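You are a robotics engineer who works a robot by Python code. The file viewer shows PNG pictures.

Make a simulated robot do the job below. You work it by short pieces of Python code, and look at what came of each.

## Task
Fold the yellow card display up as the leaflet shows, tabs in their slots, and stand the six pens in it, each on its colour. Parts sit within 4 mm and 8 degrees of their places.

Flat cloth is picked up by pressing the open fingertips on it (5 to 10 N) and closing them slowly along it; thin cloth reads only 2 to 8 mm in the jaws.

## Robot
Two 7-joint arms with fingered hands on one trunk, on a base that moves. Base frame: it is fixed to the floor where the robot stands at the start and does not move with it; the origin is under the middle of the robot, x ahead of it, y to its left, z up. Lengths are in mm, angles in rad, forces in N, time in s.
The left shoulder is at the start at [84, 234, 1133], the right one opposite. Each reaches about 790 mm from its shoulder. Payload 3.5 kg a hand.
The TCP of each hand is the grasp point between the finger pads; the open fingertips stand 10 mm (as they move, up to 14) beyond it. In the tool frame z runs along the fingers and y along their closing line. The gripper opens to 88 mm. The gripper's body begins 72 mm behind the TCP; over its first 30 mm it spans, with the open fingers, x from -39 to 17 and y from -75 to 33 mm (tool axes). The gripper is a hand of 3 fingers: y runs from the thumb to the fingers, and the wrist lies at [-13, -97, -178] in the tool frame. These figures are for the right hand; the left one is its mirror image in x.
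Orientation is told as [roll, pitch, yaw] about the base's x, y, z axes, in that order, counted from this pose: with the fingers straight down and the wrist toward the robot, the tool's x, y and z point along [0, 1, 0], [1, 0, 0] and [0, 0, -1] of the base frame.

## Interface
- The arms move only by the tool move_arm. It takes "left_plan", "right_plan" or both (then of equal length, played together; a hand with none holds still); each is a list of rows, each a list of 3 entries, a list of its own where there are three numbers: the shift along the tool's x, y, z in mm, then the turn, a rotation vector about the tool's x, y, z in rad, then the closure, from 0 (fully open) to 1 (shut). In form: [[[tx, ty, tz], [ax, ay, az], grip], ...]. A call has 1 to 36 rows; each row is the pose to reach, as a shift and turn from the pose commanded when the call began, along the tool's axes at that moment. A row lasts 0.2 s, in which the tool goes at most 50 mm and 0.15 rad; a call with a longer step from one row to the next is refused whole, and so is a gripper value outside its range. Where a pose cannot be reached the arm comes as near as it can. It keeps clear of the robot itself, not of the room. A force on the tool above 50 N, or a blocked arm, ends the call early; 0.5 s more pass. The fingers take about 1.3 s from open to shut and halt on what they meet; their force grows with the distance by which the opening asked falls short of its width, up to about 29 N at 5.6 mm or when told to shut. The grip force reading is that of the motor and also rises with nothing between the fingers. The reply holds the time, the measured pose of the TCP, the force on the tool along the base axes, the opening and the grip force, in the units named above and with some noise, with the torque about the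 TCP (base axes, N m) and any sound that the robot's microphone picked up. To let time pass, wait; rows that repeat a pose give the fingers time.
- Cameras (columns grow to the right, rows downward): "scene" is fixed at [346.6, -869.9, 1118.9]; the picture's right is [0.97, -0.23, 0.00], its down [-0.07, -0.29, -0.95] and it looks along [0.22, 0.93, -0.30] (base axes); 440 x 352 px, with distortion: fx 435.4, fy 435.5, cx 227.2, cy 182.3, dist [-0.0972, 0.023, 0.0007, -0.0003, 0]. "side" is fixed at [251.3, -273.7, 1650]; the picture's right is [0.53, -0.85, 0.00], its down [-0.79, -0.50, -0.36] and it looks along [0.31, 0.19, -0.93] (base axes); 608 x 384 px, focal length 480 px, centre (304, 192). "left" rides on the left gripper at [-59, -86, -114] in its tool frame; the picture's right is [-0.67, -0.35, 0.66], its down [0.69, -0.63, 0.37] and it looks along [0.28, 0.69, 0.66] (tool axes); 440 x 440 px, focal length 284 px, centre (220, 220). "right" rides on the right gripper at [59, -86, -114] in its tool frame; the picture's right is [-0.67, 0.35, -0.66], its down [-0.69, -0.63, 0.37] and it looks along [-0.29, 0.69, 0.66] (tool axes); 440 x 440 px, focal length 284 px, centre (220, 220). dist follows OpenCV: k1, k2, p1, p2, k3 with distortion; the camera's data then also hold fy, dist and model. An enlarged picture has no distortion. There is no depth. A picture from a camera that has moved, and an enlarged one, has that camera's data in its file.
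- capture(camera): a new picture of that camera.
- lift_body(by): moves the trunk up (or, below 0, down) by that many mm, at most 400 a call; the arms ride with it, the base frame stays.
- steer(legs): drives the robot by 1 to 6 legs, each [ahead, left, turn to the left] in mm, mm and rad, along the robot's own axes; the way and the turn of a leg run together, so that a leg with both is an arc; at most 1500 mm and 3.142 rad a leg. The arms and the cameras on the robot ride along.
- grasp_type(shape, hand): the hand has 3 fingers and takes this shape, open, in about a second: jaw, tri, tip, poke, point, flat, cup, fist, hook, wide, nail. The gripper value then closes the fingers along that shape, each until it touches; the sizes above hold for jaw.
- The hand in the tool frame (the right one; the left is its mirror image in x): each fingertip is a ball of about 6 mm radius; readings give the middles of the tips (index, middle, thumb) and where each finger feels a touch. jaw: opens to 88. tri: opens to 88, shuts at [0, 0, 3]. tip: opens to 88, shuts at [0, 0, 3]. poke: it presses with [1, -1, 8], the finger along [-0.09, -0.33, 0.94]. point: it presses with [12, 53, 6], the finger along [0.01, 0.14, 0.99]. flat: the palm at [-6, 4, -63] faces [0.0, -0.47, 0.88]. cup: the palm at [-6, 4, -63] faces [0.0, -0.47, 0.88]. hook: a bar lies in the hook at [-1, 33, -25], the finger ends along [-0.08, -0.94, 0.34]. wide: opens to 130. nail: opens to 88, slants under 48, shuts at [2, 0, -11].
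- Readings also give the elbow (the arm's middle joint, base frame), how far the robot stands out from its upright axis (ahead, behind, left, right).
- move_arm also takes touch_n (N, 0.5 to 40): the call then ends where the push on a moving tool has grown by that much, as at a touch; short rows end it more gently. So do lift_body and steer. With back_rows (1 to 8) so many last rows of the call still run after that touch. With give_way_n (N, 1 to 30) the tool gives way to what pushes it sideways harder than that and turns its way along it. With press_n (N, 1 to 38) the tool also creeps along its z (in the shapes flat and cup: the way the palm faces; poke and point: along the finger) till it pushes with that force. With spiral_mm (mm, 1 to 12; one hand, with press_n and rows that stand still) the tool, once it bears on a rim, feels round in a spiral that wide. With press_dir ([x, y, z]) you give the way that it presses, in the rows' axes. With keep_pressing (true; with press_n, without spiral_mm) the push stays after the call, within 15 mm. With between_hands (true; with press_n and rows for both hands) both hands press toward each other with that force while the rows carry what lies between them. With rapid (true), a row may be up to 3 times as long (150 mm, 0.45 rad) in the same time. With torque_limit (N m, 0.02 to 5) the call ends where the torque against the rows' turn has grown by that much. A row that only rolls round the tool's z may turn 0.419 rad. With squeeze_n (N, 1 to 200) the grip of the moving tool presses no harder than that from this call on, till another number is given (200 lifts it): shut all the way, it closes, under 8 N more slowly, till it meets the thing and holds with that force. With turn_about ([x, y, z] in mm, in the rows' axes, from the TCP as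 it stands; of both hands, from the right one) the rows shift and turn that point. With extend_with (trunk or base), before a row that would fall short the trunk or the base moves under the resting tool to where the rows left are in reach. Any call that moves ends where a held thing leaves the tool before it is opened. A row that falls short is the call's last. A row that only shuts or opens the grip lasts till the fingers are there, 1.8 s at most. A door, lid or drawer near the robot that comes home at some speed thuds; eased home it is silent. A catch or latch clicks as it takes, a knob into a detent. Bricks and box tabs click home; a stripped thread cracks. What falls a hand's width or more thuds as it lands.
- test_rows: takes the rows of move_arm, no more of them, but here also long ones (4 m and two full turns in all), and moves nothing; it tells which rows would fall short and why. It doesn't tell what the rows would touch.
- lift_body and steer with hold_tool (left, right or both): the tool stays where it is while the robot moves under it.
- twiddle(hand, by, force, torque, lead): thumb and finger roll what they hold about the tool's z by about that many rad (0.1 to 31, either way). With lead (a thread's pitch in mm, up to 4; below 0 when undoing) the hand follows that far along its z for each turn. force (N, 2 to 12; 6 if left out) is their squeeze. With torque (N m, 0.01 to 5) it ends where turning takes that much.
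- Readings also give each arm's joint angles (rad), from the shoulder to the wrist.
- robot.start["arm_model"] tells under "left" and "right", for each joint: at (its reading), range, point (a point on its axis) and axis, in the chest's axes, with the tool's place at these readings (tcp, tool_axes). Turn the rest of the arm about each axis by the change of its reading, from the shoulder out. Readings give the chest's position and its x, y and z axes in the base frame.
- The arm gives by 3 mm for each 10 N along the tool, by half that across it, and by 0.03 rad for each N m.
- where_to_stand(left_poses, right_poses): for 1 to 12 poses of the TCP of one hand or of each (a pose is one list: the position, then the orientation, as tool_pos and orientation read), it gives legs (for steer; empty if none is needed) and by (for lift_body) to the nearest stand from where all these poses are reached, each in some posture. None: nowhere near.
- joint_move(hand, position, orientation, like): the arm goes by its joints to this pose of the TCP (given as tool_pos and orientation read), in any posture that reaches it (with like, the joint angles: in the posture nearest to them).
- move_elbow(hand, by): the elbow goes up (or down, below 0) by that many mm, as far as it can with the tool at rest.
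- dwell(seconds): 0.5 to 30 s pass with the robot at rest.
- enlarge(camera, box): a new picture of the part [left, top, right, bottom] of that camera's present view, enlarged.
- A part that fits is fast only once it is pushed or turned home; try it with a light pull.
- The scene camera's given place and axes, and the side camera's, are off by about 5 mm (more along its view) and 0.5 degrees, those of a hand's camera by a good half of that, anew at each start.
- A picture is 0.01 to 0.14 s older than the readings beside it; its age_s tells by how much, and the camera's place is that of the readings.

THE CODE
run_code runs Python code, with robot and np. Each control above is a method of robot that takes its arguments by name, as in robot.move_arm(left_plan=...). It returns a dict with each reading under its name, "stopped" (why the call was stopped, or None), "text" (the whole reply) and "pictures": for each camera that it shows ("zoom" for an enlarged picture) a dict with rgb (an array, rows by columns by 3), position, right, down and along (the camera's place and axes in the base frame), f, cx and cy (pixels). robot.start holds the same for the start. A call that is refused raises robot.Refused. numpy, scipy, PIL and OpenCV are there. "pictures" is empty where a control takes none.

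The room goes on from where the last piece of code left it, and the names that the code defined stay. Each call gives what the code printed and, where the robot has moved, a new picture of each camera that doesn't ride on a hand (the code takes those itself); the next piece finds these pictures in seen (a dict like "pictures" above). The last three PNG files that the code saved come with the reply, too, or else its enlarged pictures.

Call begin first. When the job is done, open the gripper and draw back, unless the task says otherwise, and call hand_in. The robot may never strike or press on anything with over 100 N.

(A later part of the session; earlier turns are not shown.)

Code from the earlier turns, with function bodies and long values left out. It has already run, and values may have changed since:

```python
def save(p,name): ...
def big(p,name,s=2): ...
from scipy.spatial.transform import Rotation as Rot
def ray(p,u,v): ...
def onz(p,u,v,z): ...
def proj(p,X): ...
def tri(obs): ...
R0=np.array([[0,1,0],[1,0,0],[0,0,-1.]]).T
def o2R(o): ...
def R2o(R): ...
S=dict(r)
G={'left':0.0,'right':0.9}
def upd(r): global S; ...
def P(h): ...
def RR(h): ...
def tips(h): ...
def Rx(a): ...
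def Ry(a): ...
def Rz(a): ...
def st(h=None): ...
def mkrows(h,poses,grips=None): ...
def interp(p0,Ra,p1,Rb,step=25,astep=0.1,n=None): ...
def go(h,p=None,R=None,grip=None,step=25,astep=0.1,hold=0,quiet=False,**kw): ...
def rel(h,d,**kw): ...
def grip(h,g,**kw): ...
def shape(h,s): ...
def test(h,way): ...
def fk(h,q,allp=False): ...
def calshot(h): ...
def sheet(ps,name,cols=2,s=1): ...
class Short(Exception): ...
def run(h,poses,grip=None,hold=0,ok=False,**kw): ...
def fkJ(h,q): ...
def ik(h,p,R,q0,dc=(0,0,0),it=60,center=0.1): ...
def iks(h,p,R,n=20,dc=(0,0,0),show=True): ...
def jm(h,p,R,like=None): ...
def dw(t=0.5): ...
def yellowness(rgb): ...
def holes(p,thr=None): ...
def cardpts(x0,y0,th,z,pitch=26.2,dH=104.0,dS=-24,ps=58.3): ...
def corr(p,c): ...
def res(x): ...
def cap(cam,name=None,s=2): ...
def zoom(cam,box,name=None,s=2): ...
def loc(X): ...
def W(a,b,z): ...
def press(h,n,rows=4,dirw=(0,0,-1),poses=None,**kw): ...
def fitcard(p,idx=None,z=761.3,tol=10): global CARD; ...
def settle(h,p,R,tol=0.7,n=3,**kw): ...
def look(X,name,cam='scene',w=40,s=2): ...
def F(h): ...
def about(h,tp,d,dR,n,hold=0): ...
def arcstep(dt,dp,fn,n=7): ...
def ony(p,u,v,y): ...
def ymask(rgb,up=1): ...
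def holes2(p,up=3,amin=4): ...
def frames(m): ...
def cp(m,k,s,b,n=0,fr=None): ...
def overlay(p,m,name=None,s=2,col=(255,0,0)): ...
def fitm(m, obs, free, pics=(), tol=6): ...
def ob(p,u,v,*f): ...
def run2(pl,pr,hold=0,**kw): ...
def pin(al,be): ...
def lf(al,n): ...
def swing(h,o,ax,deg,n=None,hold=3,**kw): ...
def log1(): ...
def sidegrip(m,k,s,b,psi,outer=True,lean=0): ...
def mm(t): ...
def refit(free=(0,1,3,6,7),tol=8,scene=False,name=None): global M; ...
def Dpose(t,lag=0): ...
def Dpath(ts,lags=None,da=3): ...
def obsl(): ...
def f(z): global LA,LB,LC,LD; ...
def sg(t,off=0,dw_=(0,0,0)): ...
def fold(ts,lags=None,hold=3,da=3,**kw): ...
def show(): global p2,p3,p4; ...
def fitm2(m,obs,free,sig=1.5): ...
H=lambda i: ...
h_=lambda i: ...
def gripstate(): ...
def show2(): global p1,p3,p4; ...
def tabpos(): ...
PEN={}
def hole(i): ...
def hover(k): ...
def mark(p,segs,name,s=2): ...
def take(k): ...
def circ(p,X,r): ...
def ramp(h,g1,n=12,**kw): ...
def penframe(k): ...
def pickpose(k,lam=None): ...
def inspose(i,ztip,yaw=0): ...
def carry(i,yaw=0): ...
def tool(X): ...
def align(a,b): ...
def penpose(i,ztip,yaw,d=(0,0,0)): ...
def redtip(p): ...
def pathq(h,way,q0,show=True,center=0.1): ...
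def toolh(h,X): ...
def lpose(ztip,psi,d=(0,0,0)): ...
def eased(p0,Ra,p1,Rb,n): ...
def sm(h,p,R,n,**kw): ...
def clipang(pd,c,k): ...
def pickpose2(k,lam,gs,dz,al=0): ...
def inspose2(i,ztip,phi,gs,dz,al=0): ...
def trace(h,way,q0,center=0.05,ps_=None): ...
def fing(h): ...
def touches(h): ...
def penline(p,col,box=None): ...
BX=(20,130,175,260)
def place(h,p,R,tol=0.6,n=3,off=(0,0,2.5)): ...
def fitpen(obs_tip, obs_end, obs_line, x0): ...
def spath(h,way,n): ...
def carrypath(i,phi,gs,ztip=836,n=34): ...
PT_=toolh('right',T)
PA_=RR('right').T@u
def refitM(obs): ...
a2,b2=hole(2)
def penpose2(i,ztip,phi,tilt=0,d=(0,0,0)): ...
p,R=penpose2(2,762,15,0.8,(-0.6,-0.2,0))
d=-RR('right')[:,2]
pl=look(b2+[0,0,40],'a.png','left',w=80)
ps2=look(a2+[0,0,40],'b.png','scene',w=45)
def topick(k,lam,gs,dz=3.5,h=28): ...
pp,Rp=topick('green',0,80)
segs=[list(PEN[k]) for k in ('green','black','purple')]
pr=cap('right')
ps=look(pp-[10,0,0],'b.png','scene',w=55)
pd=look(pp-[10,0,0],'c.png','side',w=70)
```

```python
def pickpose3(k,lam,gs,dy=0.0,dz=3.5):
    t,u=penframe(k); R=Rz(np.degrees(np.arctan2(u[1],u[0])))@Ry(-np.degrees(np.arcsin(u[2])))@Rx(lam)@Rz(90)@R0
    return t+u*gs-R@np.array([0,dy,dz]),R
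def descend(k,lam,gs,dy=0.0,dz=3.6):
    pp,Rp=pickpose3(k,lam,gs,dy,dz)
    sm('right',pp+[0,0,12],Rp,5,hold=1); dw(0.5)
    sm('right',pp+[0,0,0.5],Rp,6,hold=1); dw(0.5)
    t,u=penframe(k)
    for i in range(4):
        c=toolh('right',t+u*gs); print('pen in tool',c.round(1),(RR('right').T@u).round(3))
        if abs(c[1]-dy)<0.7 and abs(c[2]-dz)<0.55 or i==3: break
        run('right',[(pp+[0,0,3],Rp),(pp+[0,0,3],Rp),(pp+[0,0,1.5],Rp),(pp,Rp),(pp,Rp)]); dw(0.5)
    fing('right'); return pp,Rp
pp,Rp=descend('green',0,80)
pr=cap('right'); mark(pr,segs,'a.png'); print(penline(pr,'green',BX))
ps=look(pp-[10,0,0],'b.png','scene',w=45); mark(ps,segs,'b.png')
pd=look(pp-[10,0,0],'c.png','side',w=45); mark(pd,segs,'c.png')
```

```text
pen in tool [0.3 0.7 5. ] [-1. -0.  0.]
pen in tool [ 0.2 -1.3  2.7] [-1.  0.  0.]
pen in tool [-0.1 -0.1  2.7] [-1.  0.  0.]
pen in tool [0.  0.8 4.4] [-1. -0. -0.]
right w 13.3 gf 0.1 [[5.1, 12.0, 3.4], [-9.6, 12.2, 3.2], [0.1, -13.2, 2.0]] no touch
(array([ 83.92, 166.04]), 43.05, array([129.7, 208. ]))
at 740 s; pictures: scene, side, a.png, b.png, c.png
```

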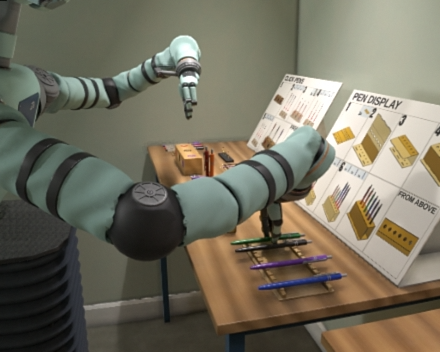

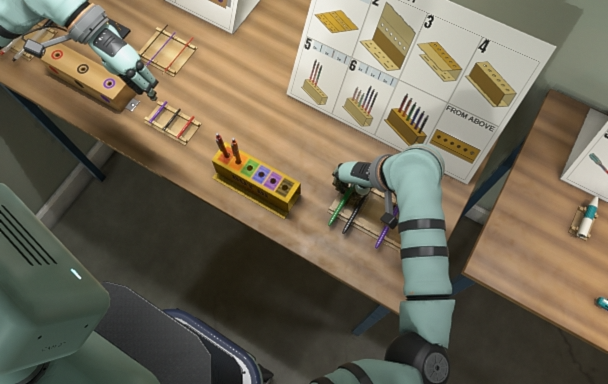

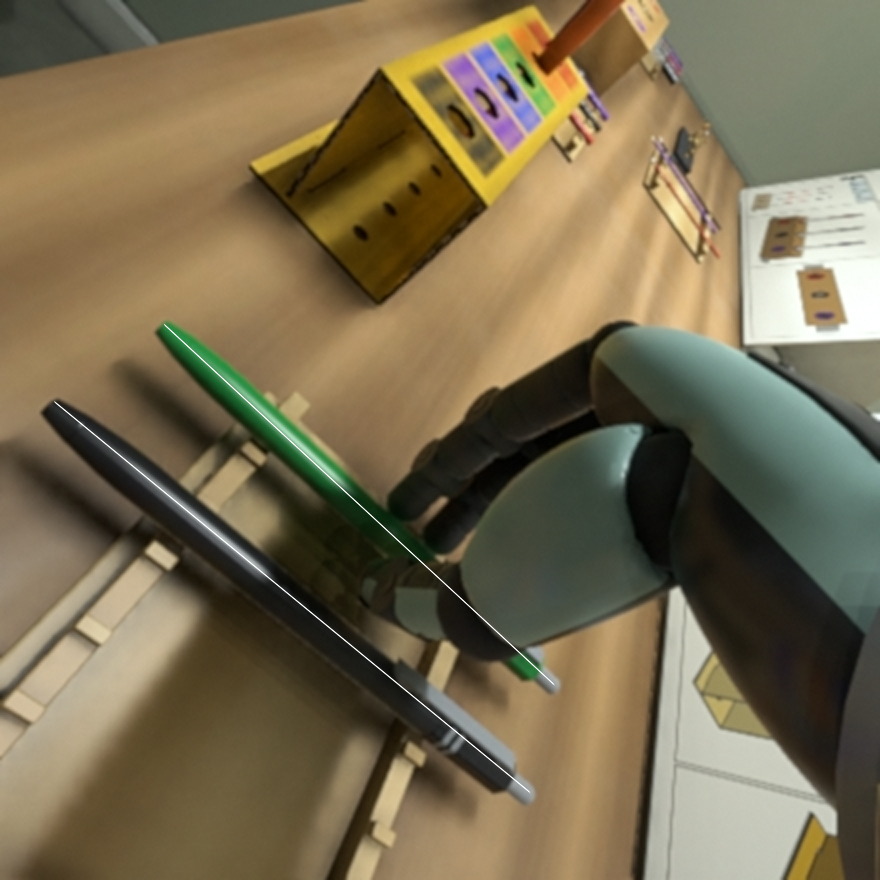

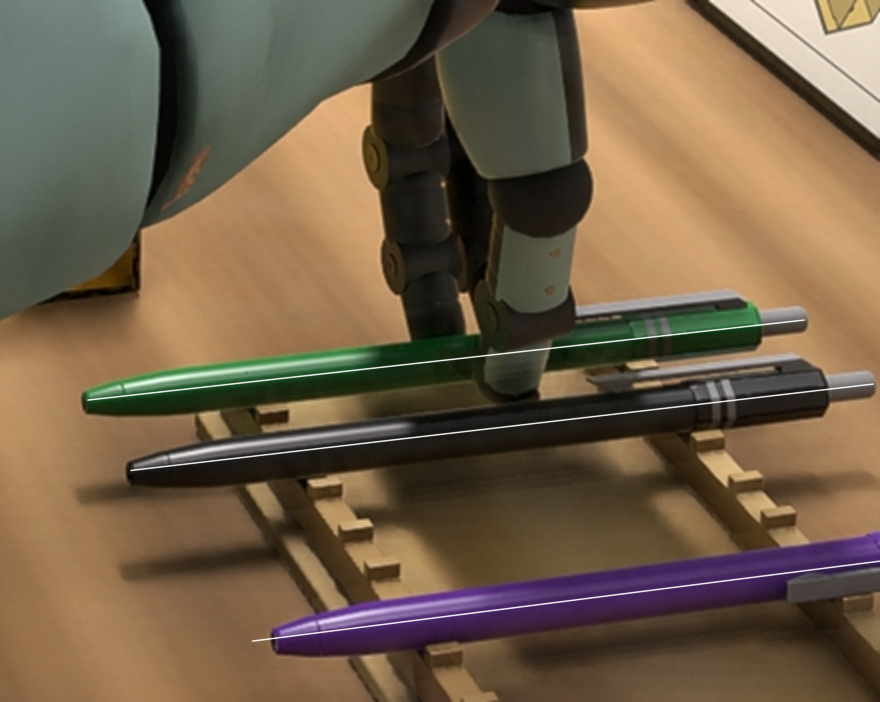

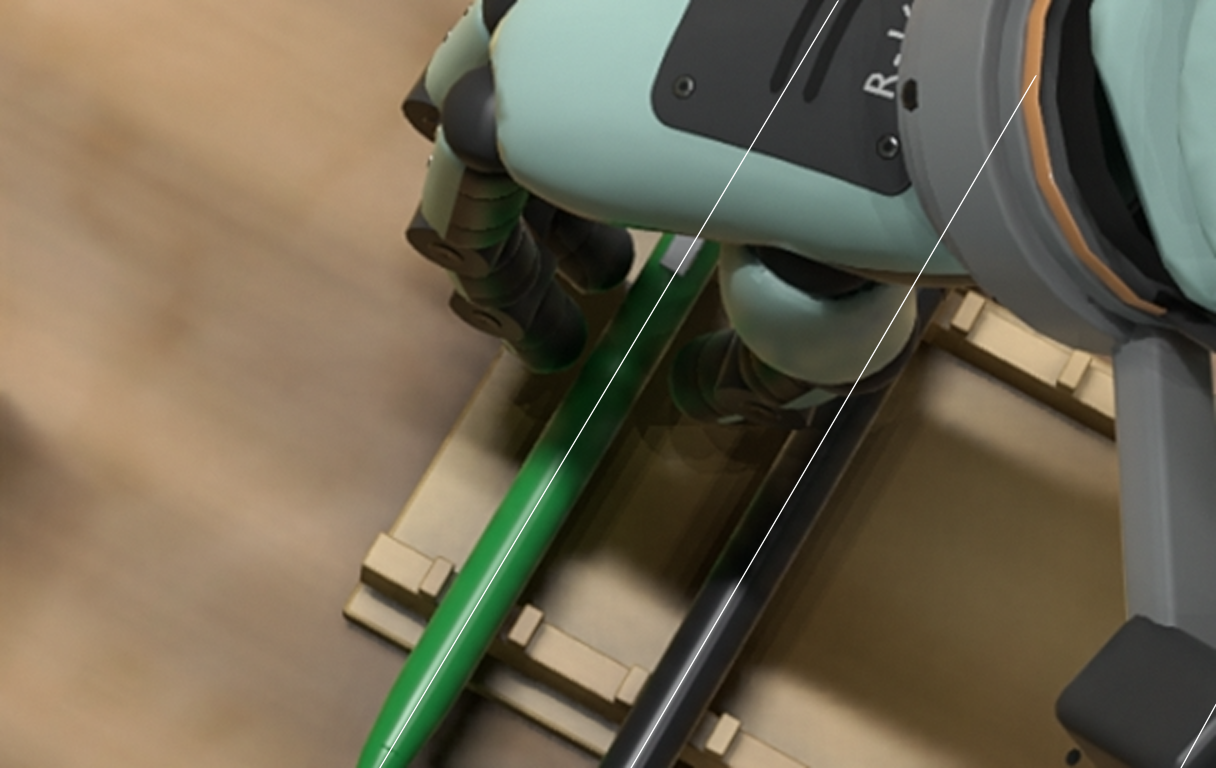

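```python
def centre(k,gs,Rp,dy=0.0,dz=3.6,n=8):
    t,u=penframe(k); X=t+u*gs
    for i in range(n+1):
        c=toolh('right',X); print('pen in tool',c.round(1),(RR('right').T@u).round(3))
        if (abs(c[1]-dy)<0.7 and abs(c[2]-dz)<0.5) or i==n: break
        tg=P('right')+0.6*((X-Rp@np.array([0,dy,dz]))-P('right'))
        run('right',[(tg+[0,0,2.5],Rp),(tg+[0,0,2.5],Rp),(tg+[0,0,1.2],Rp),(tg,Rp),(tg,Rp)]); dw(0.5)
    return i<n
def close(col):
    ramp('right',0.885,4,squeeze_n=2.5); dw(0.5); fing('right')
    ramp('right',0.925,4); fing('right')
    ramp('right',0.96,4); fing('right'); print(penline(cap('right'),col,BX))
if centre('green',80,Rp):
    close('green')
pr=cap('right'); mark(pr,segs,'a.png')
ps=look(pp-[10,0,0],'b.png','scene',w=45); mark(ps,segs,'b.png')
pd=look(pp-[10,0,0],'c.png','side',w=45); mark(pd,segs,'c.png')
```

```text
pen in tool [0.  0.8 4.4] [-1. -0. -0.]
pen in tool [0.9 0.5 4.1] [-1. -0.  0.]
right [ 591.2 -167.4  780.5] rpy [ 0.3 -0.1 91.8] F [0.17, -0.18, -0.02] w 8.1 gf 0.1
right w 8.7 gf 0.1 [[4.4, 10.9, 2.7], [-9.5, 10.9, 3.2], [0.4, -11.4, 3.6]] no touch
right [ 591.2 -167.4  780.6] rpy [ 0.3 -0.1 91.8] F [0.19, 0.15, 0.19] w 6.4 gf 0.1
   ! ['right_touch: [[5.0, 5.5, 4.2], [-9.4, 3.9, 4.1], [-0.8, -5.1, 3.6]]']
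right w 6.4 gf 0.1 [[4.7, 9.9, 3.6], [-8.8, 10.3, 3.2], [0.4, -11.4, 3.6]] touch: [[5.0, 5.5, 4.2], [-9.4, 3.9, 4.1], [-0.8, -5.1, 3.6]]
right [ 591.2 -167.4  780.5] rpy [ 0.3 -0.1 91.8] F [-0.06, -0.01, 0.17] w 7.3 gf 2.0
   ! ['right_touch: [[5.9, 3.1, 3.1], [-9.0, 4.2, 3.1], [-0.3, -4.6, 3.7]]']
right w 7.3 gf 2.0 [[5.5, 8.8, 3.3], [-9.6, 8.6, 2.5], [0.0, -9.7, 1.6]] touch: [[5.9, 3.1, 3.1], [-9.0, 4.2, 3.1], [-0.3, -4.6, 3.7]]
(array([ 82.37, 164.8 ]), 43.28, array([129.2, 208.1]))
at 746 s; pictures: scene, side, a.png, b.png, c.png
```

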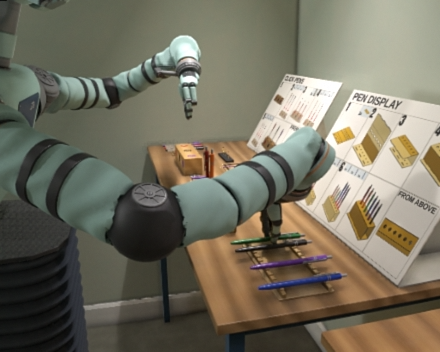

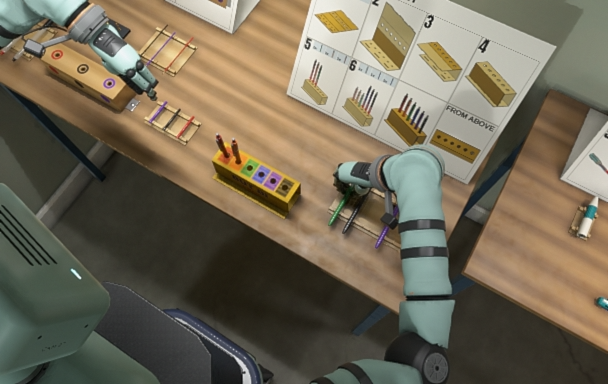

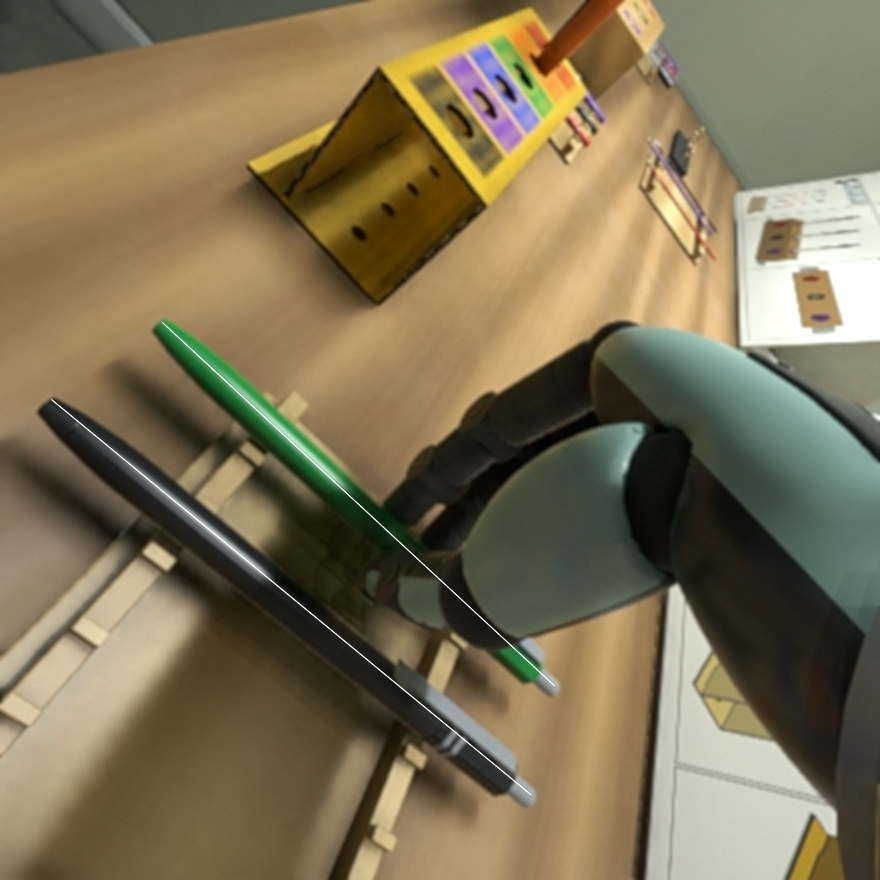

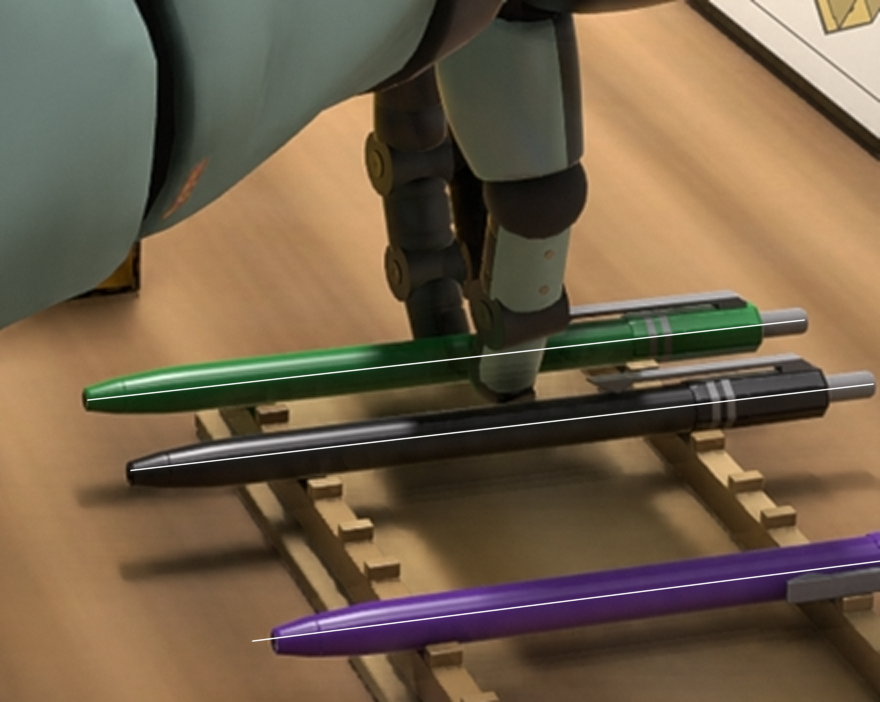

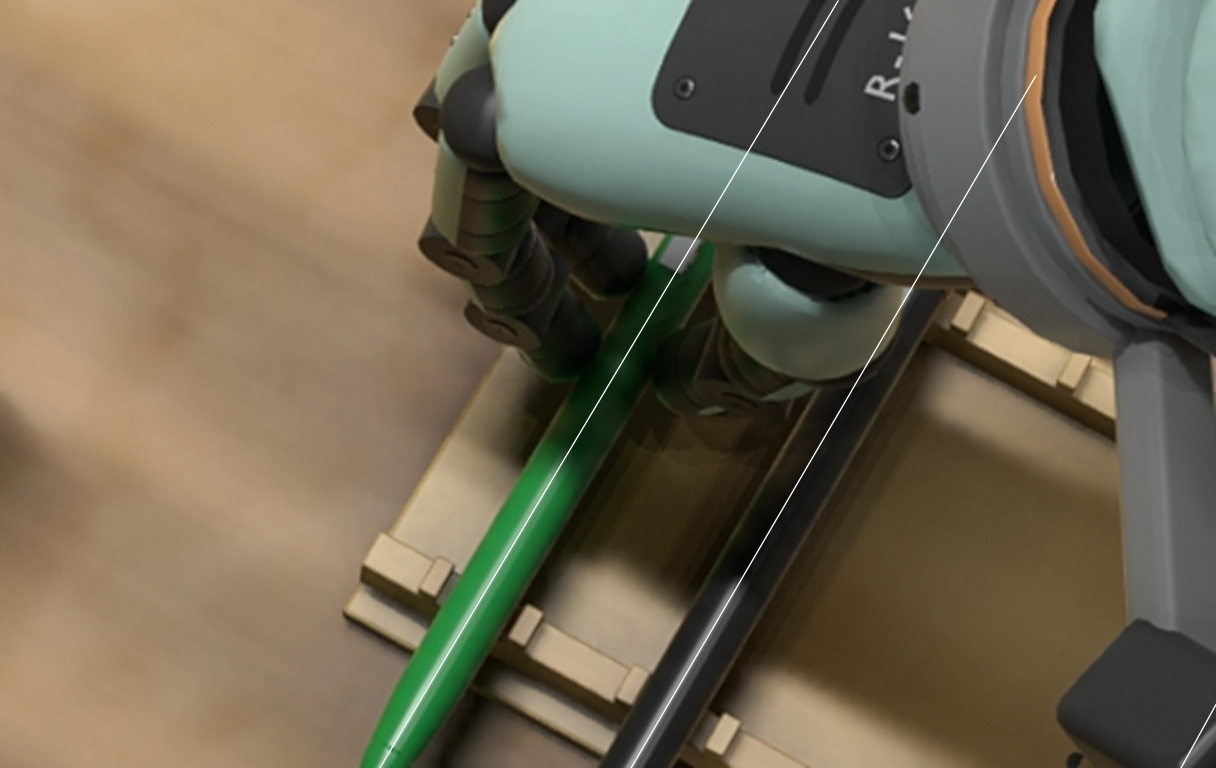

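```python
def avgtouch(n=4):
    A=[]
    for i in range(n):
        upd(robot.move_arm(right_plan=[[[0,0,0],[0,0,0],G['right']]])); t=touches('right'); A.append([[np.nan]*3 if x is None else x for x in t])
    A=np.nanmean(np.array(A,float),0); print('touch',A.round(1).tolist(),'tips',S['right_fingertips'],'w',S['right_grip_width'])
p0=P('right')+[0,0,6]; R_=RR('right')
sm('right',p0,R_,3,hold=1); print(penline(cap('right'),'green',BX)); avgtouch()
poses=[]
for i in range(2):
    poses+=[(p0+[3,0,3],Rz(1.5)@R_),(p0+[0,0,4],R_),(p0+[-3,0,2],Rz(-1.5)@R_),(p0+[0,0,0],R_)]
run('right',poses,hold=1); print(penline(cap('right'),'green',BX)); avgtouch()
pr=cap('right','a.png')
```

```text
(array([ 82.37, 164.8 ]), 43.18, array([129.3, 208.2]))
touch [[6.2, 3.9, 3.1], [-9.0, 4.0, 3.0], [0.0, -5.1, 3.0]] tips [[5.8, 9.2, 3.2], [-9.6, 8.6, 2.5], [0.0, -9.7, 1.6]] w 7.3
(array([ 82.31, 164.78]), 43.14, array([129.3, 208.1]))
touch [[5.7, 3.8, 3.2], [-9.1, 4.1, 3.4], [0.2, -5.2, 3.1]] tips [[5.8, 9.2, 3.2], [-9.6, 8.6, 2.5], [0.0, -9.7, 1.6]] w 7.5
at 751 s; pictures: scene, side, a.png
```

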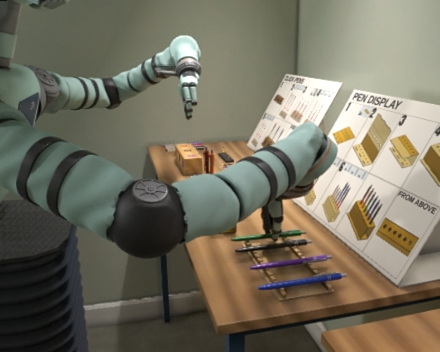

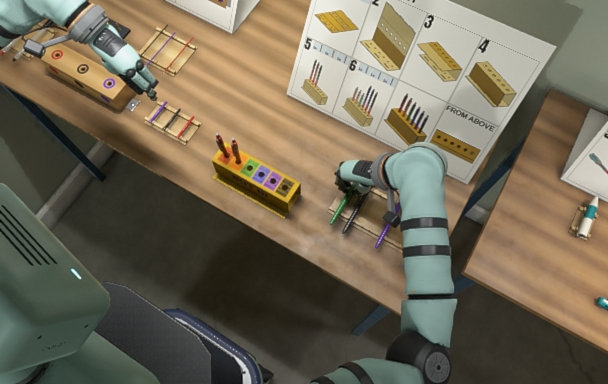

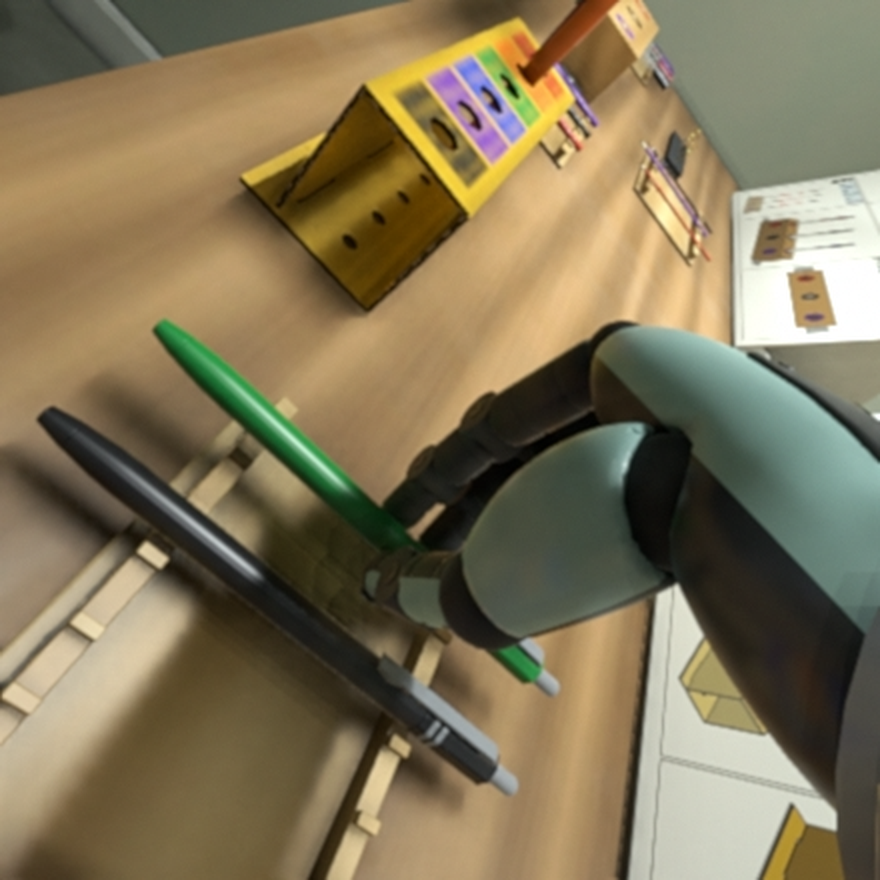

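```python
def carrypath(i,phi,gs,ztip=836,n=32):
    pi,Rin=inspose2(i,ztip,phi,gs,3.5); p0=P('right'); R0_=RR('right')
    rv=Rot.from_matrix(Rin@R0_.T).as_rotvec(); f=lambda s:Rot.from_rotvec(rv*s).as_matrix()@R0_
    y0=p0[1]; y1=pi[1]
    return spath('right',[(p0+[-2,1,40],R0_),([570,y0+0.15*(y1-y0),888],f(0.4)),([535,y0+0.5*(y1-y0),927],f(0.9)),([pi[0],y0+0.85*(y1-y0),pi[2]+8],Rin),(pi,Rin)],n)
def docarry(i,phi,gs):
    poses=carrypath(i,phi,gs); t=robot.test_rows(right_plan=mkrows('right',poses))['text']; assert 'every row' in t,t
    tp=np.array([p+R@np.array([gs,0,3]) for p,R in poses]); print('min tip z over display',tp[tp[:,1]>-95][:,2].min().round())
    run('right',poses,hold=1); st('right'); print(S['right_joint angles'],S['right_elbow'])
def views(i):
    a,b=hole(i)
    return cap('right','a.png'),look(a+[0,0,70],'b.png','scene',w=60),look(a+[0,0,80],'c.png','side',w=55)
docarry(3,20,81)
pr,ps,pd=views(3)
```

```text
min tip z over display 836.0
right [509.6   9.3 916.7] rpy [-90.4  -0.1 111.3] F [-0.4, -0.2, 1.0] w 7.5 gf 2.7
   ! ['right_touch: [[5.3, 3.4, 3.6], [-9.4, 3.9, 4.1], [-0.1, -4.5, 3.1]]']
[0.595, 0.377, -0.4, 2.276, 0.965, -0.845, -1.45] [226.9, -320.3, 756.5]
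at 758 s; pictures: scene, side, a.png, b.png, c.png
```

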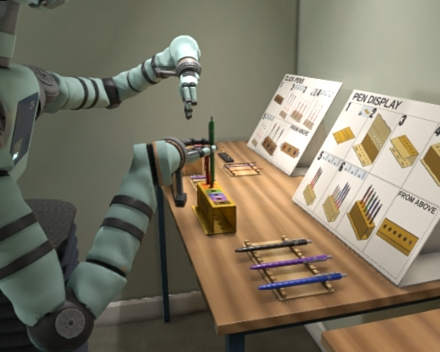

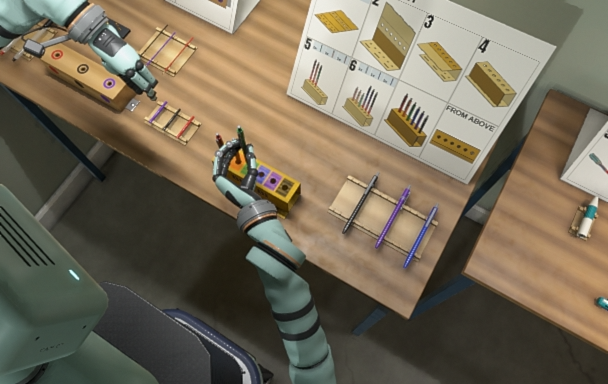

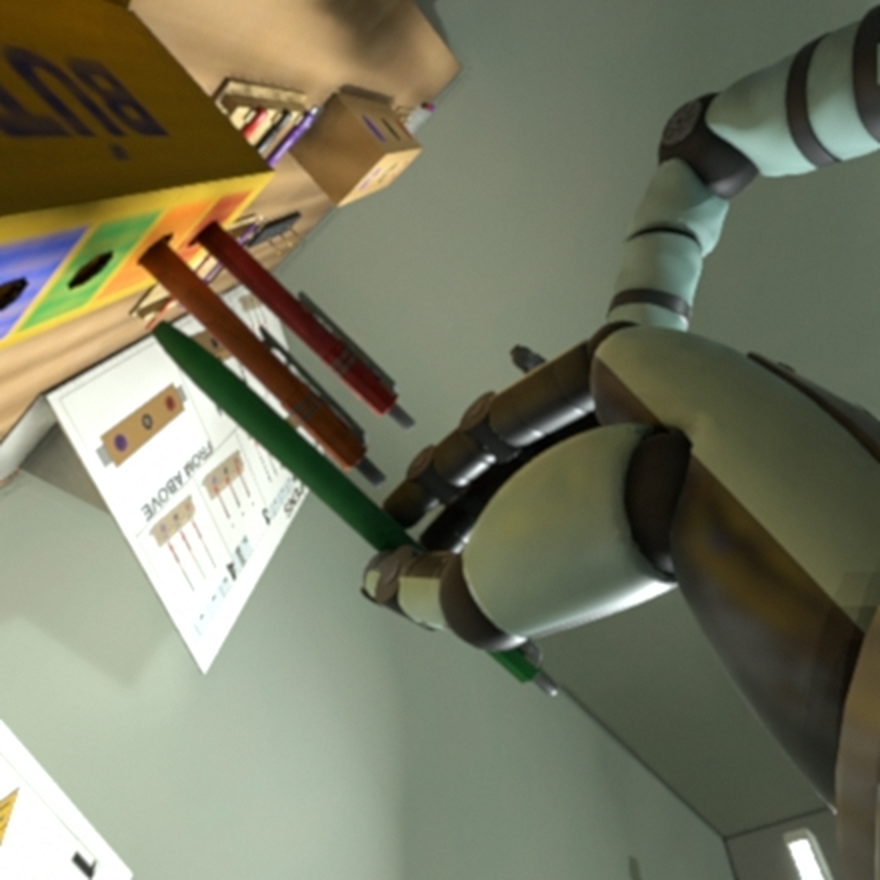

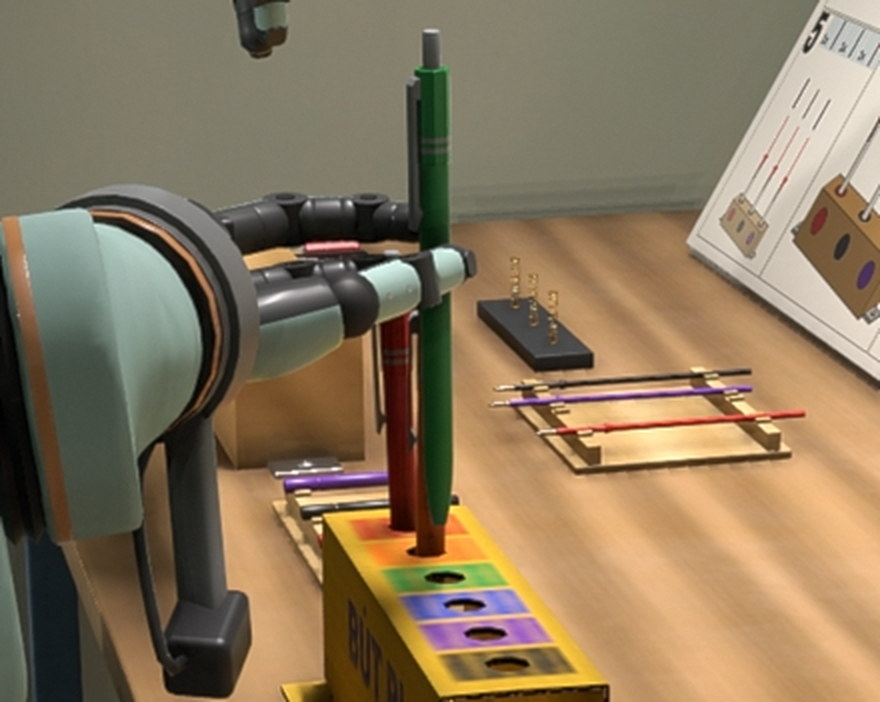

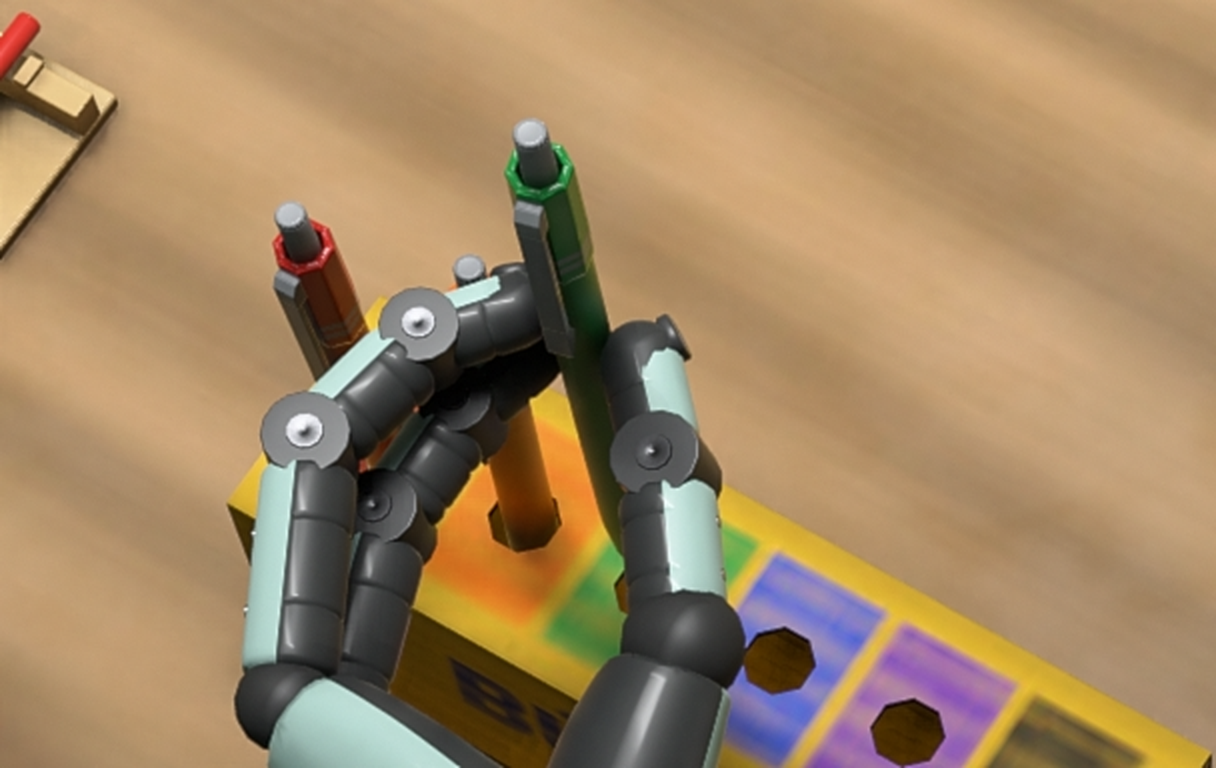

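```python
def infit(tip,end,line,i):
    global PT_,PA_
    a,b=hole(i); T,E=fitpen(tip,end,line,np.r_[a[0],a[1],836,0.3,1.5])
    u=(E-T)/146.4; PT_=toolh('right',T); PA_=RR('right').T@u; print('tip tool',PT_,'axis',PA_.round(3),'hole',a); return T,E
def clipw(pd,c,k,ztop):
    X=onz(pd,c[0]/2,c[1]/2,ztop-10.4); K=onz(pd,k[0]/2,k[1]/2,ztop-13.1); return round(np.degrees(np.arctan2(*(K-X)[[1,0]]))%360,1)
T,E=infit([(pr,160,328),(ps,439,524)],[(pr,552,689),(ps,431,31),(pd,530,134)],[(pd,582,330),(pr,330,495)],3)
print('clip',clipw(pd,(540,172),(528,214),E[2]))
print(onz(pd,780/2,661/2,818.3),hole(4)[0],onz(ps,445/2,577/2,818.3),hole(3)[0])
p,R=penpose2(3,824,22,0.3)
sm('right',p,R,6,hold=2); st('right'); print(P('right')+RR('right')@PT_)
a,b=hole(3)
ps2=look(a+[0,0,8],'b.png','scene',w=22)
pl=look(a+[0,0,30],'a.png','left',w=70)
```

```text
T [513.1   8.9 836. ] yaw -75.6 pitch 90.4 maxres 1.44
tip tool [80.7  -1.78  2.54] axis [-1.    0.01  0.01] hole [514.89  10.39 817.15]
clip 193.8
[515.73 -15.15 818.3 ] [515.5  -15.61 817.15] [515.09  11.87 818.3 ] [514.89  10.39 817.15]
right [513.4  10.2 903.5] rpy [-90.4  -0.4 113.3] F [0.13, -0.28, 0.16] w 7.5 gf 2.2
   ! ['right_touch: [[5.8, 4.5, 3.9], [-9.3, 4.4, 4.2], [0.0, -4.9, 2.7]]']
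[516.74  10.32 822.81]
at 759 s; pictures: scene, side, b.png, a.png
```

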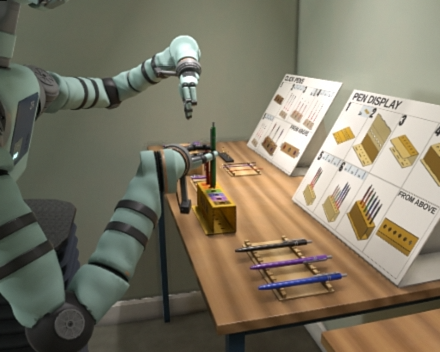

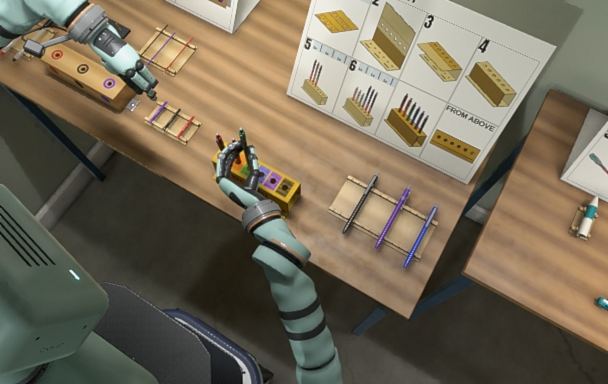

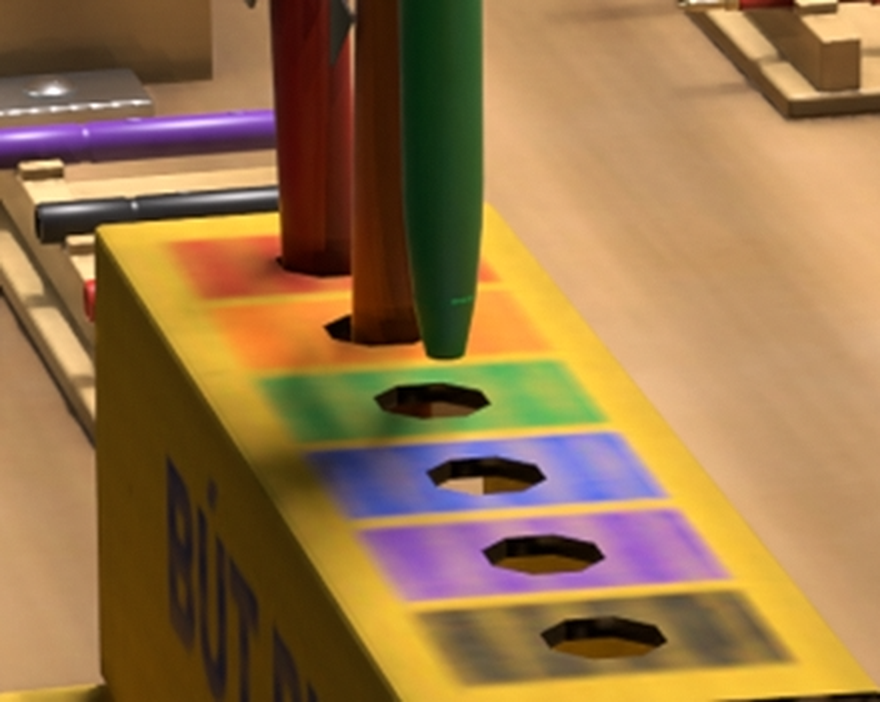

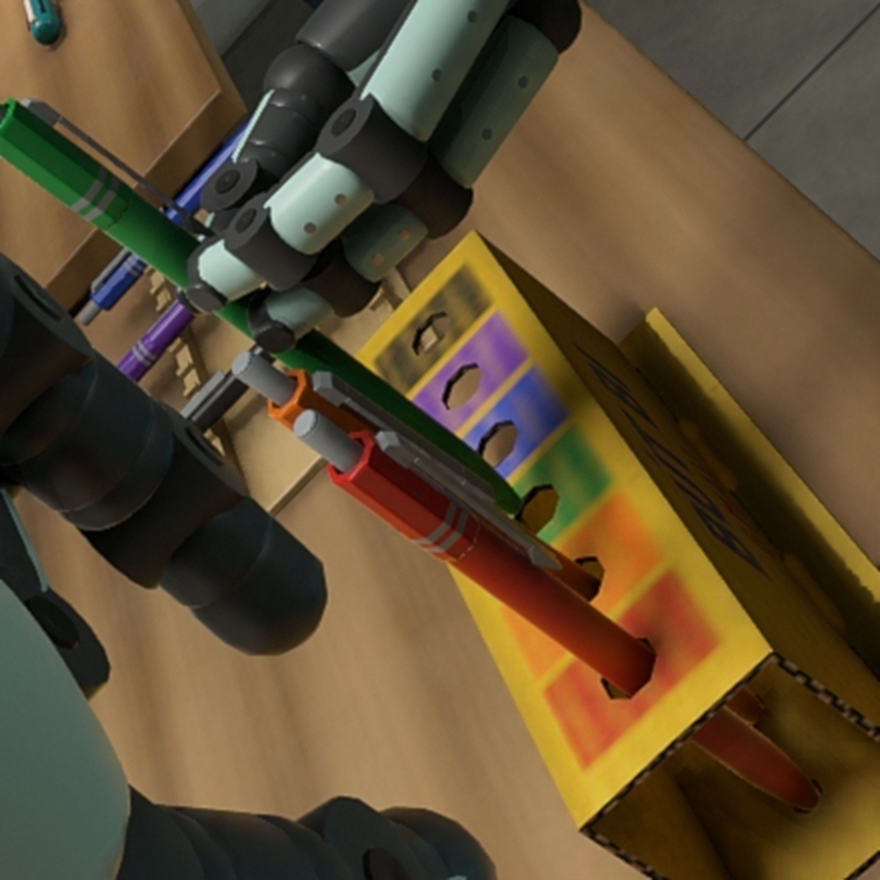

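```python
def tipnow(): return (P('right')+RR('right')@PT_).round(1)
def down1(i,phi0=22,phi1=14,tilt=0.3):
    for zt,ph,n in ((808,phi0,6),(778,phi0-2,8),(766.5,phi1,7)):
        p,R=penpose2(i,zt,ph,tilt); r=sm('right',p,R,n,touch_n=2.5)
        if r['stopped']: st('right'); return False
        print(zt,tipnow(),F('right'))
    dw(0.5); st('right'); print(tipnow(),hole(i)[1]); return True
down1(3)
ps2=look(b+[0,0,5],'b.png','scene',w=15)
pd=look(a+[0,0,50],'c.png','side',w=45)
ps=look(a+[-35,-40,0],'a.png','scene',w=55)
```

```text
808 [514.    9.7 809.1] [-0.1  0.1  0. ]
778 [514.7  11.5 778.1] [0.  0.3 0.2]
766.5 [515.5  10.1 767.7] [-0.4  0.  -0.1]
right [512.4  10.2 848.4] rpy [-90.3  -0.6 105.5] F [-0.28, -0.25, -0.7] w 7.5 gf 2.6
   ! ['right_touch: [[5.7, 4.2, 4.3], [-9.4, 4.6, 3.7], [-0.1, -4.8, 2.9]]']
[515.5  10.1 767.7] [515.28  10.39 761.  ]
at 765 s; pictures: scene, side, b.png, c.png, a.png
```

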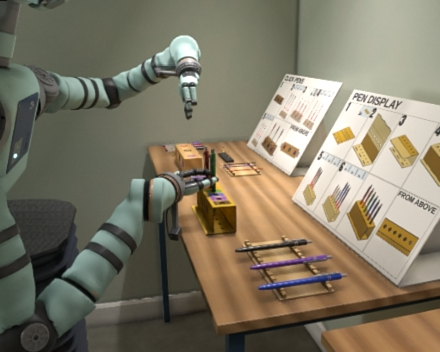

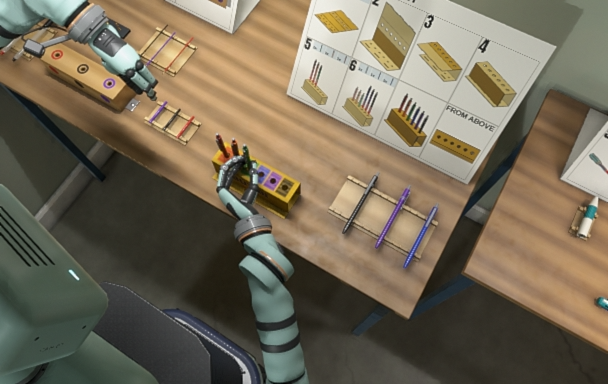

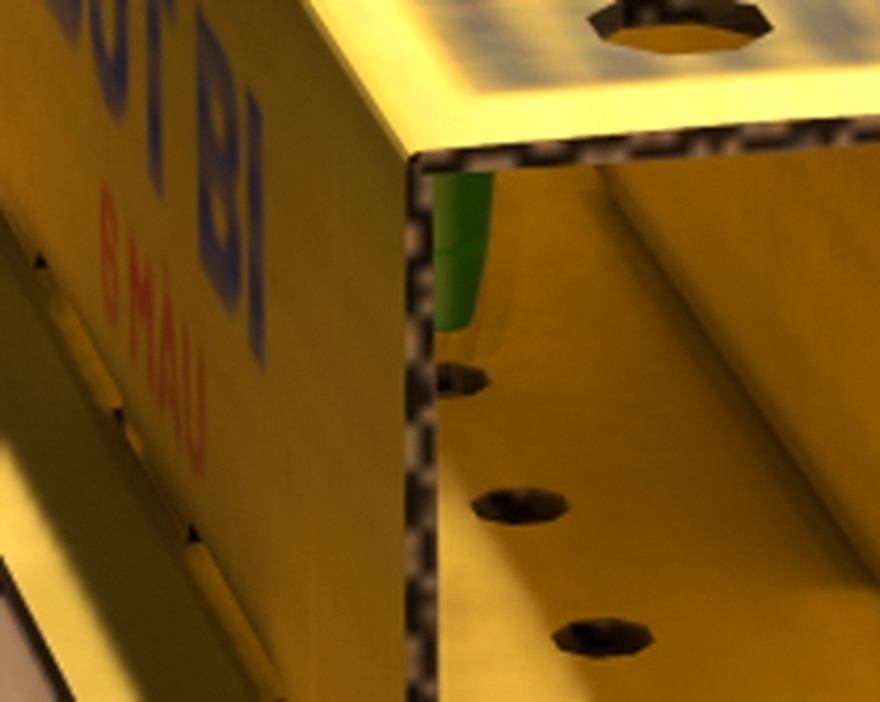

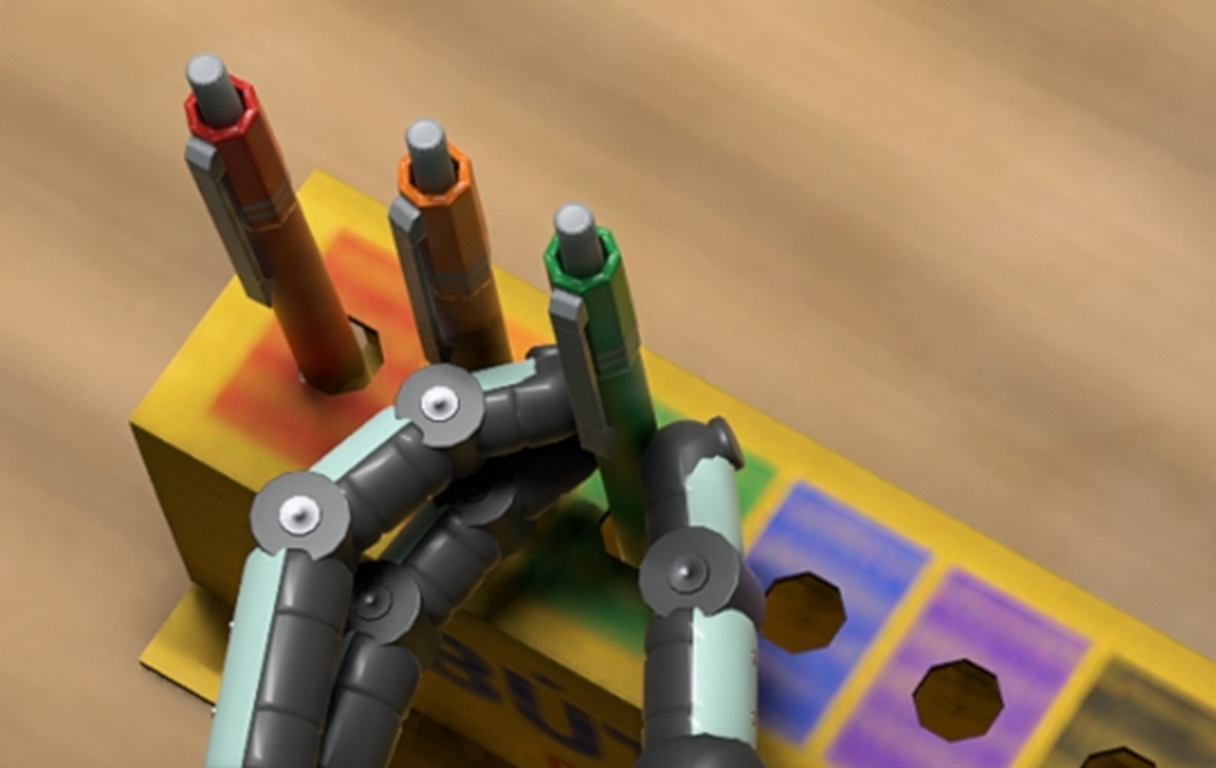

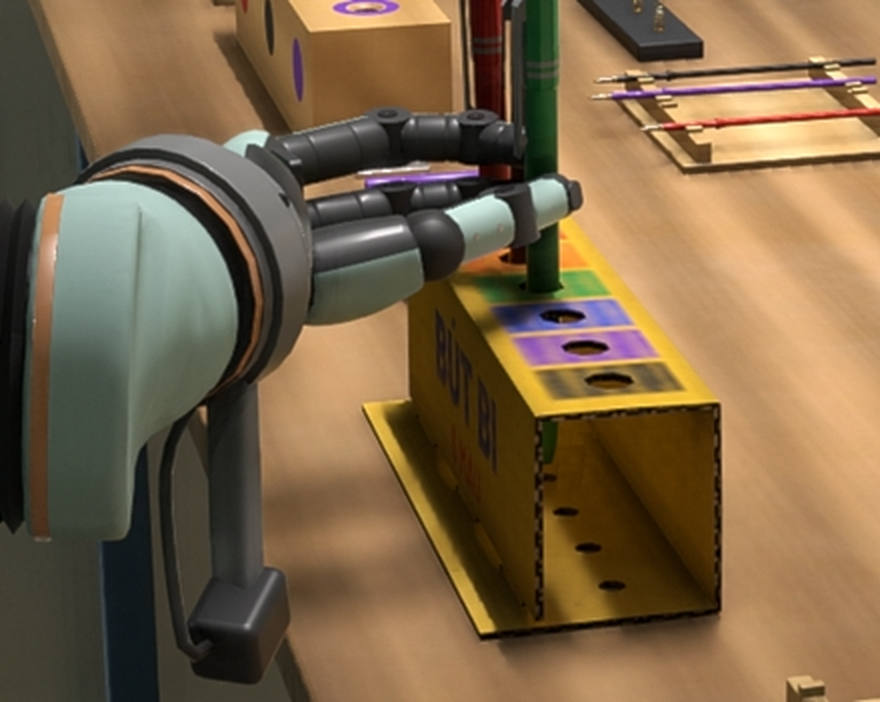

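```python
def down2(i,zt=761.0,d=(0,0,0)):
    dz=zt-tipnow()[2]
    sm('right',P('right')+np.array([0,0,dz])+d,RR('right'),5,touch_n=2.0); dw(0.5); st('right'); print(tipnow(),hole(i)[1])
down2(3)
ps2=look(b+[0,0,5],'b.png','scene',w=15)
```

```text
right [512.   11.  839.8] rpy [-90.3  -0.6 105.5] F [-0.06, -0.07, 0.82] w 7.5 gf 2.2
   ! ['right_touch: [[5.0, 4.7, 4.0], [-8.7, 3.8, 3.9], [-0.8, -4.4, 3.3]]']
[515.1  10.9 759.1] [515.28  10.39 761.  ]
at 767 s; pictures: scene, side, b.png
```

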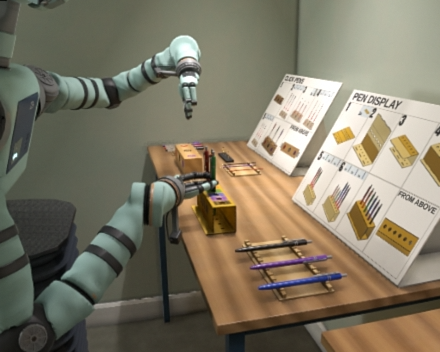

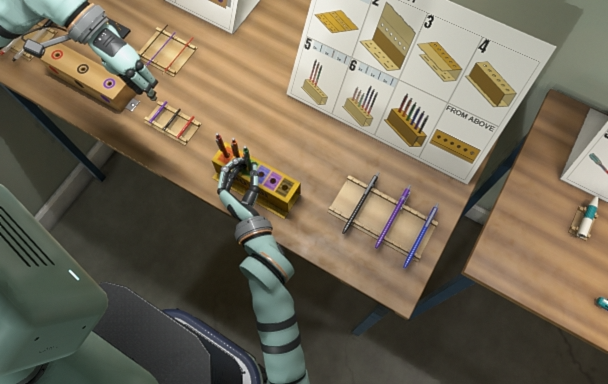

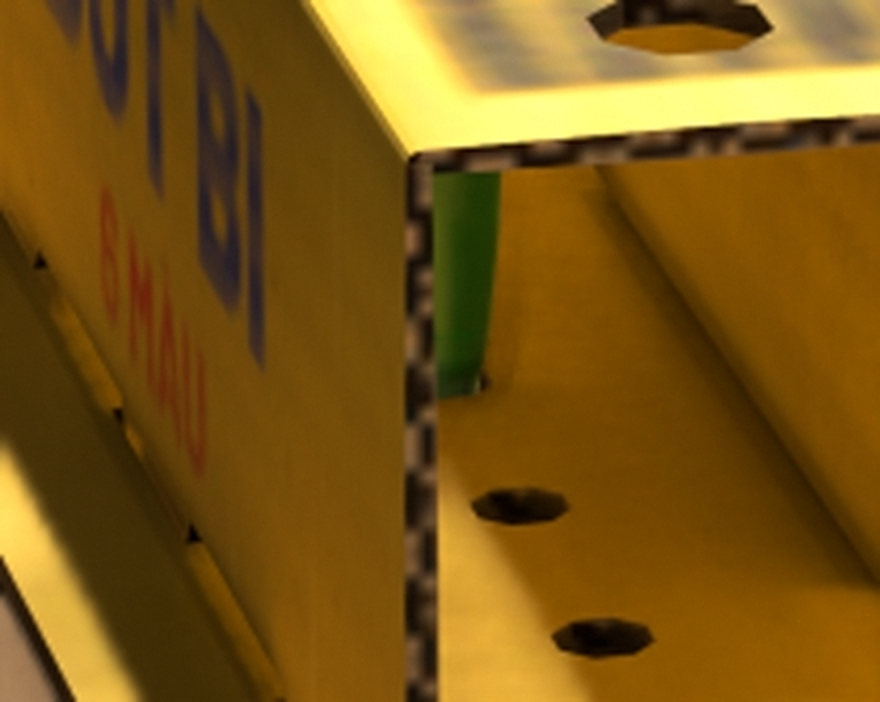

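```python
def release(i):
    G['right']=0.92
    ramp('right',0.86,6); dw(0.5); fing('right')
    d=-RR('right')[:,2]; d[2]=0.1
    sm('right',P('right')+d*38,RR('right'),9,hold=1); st('right')
    a,b=hole(i)
    return look(a+[0,0,50],'c.png','side',w=45),look(a+[0,0,25],'b.png','scene',w=55)
pd,ps=release(3)
```

```text
right [512.1  11.  839.6] rpy [-90.3  -0.6 105.5] F [-0.25, 0.02, 0.33] w 11.5 gf 0.1
right w 12.2 gf 0.0 [[4.7, 11.9, 3.2], [-9.3, 12.0, 2.7], [0.8, -11.4, 1.9]] no touch
right [474.7  -0.4 842.5] rpy [-90.3  -0.6 105.5] F [-1.2, 0.0, 0.7] w 12.3 gf 0.0
at 771 s; pictures: scene, side, c.png, b.png
```

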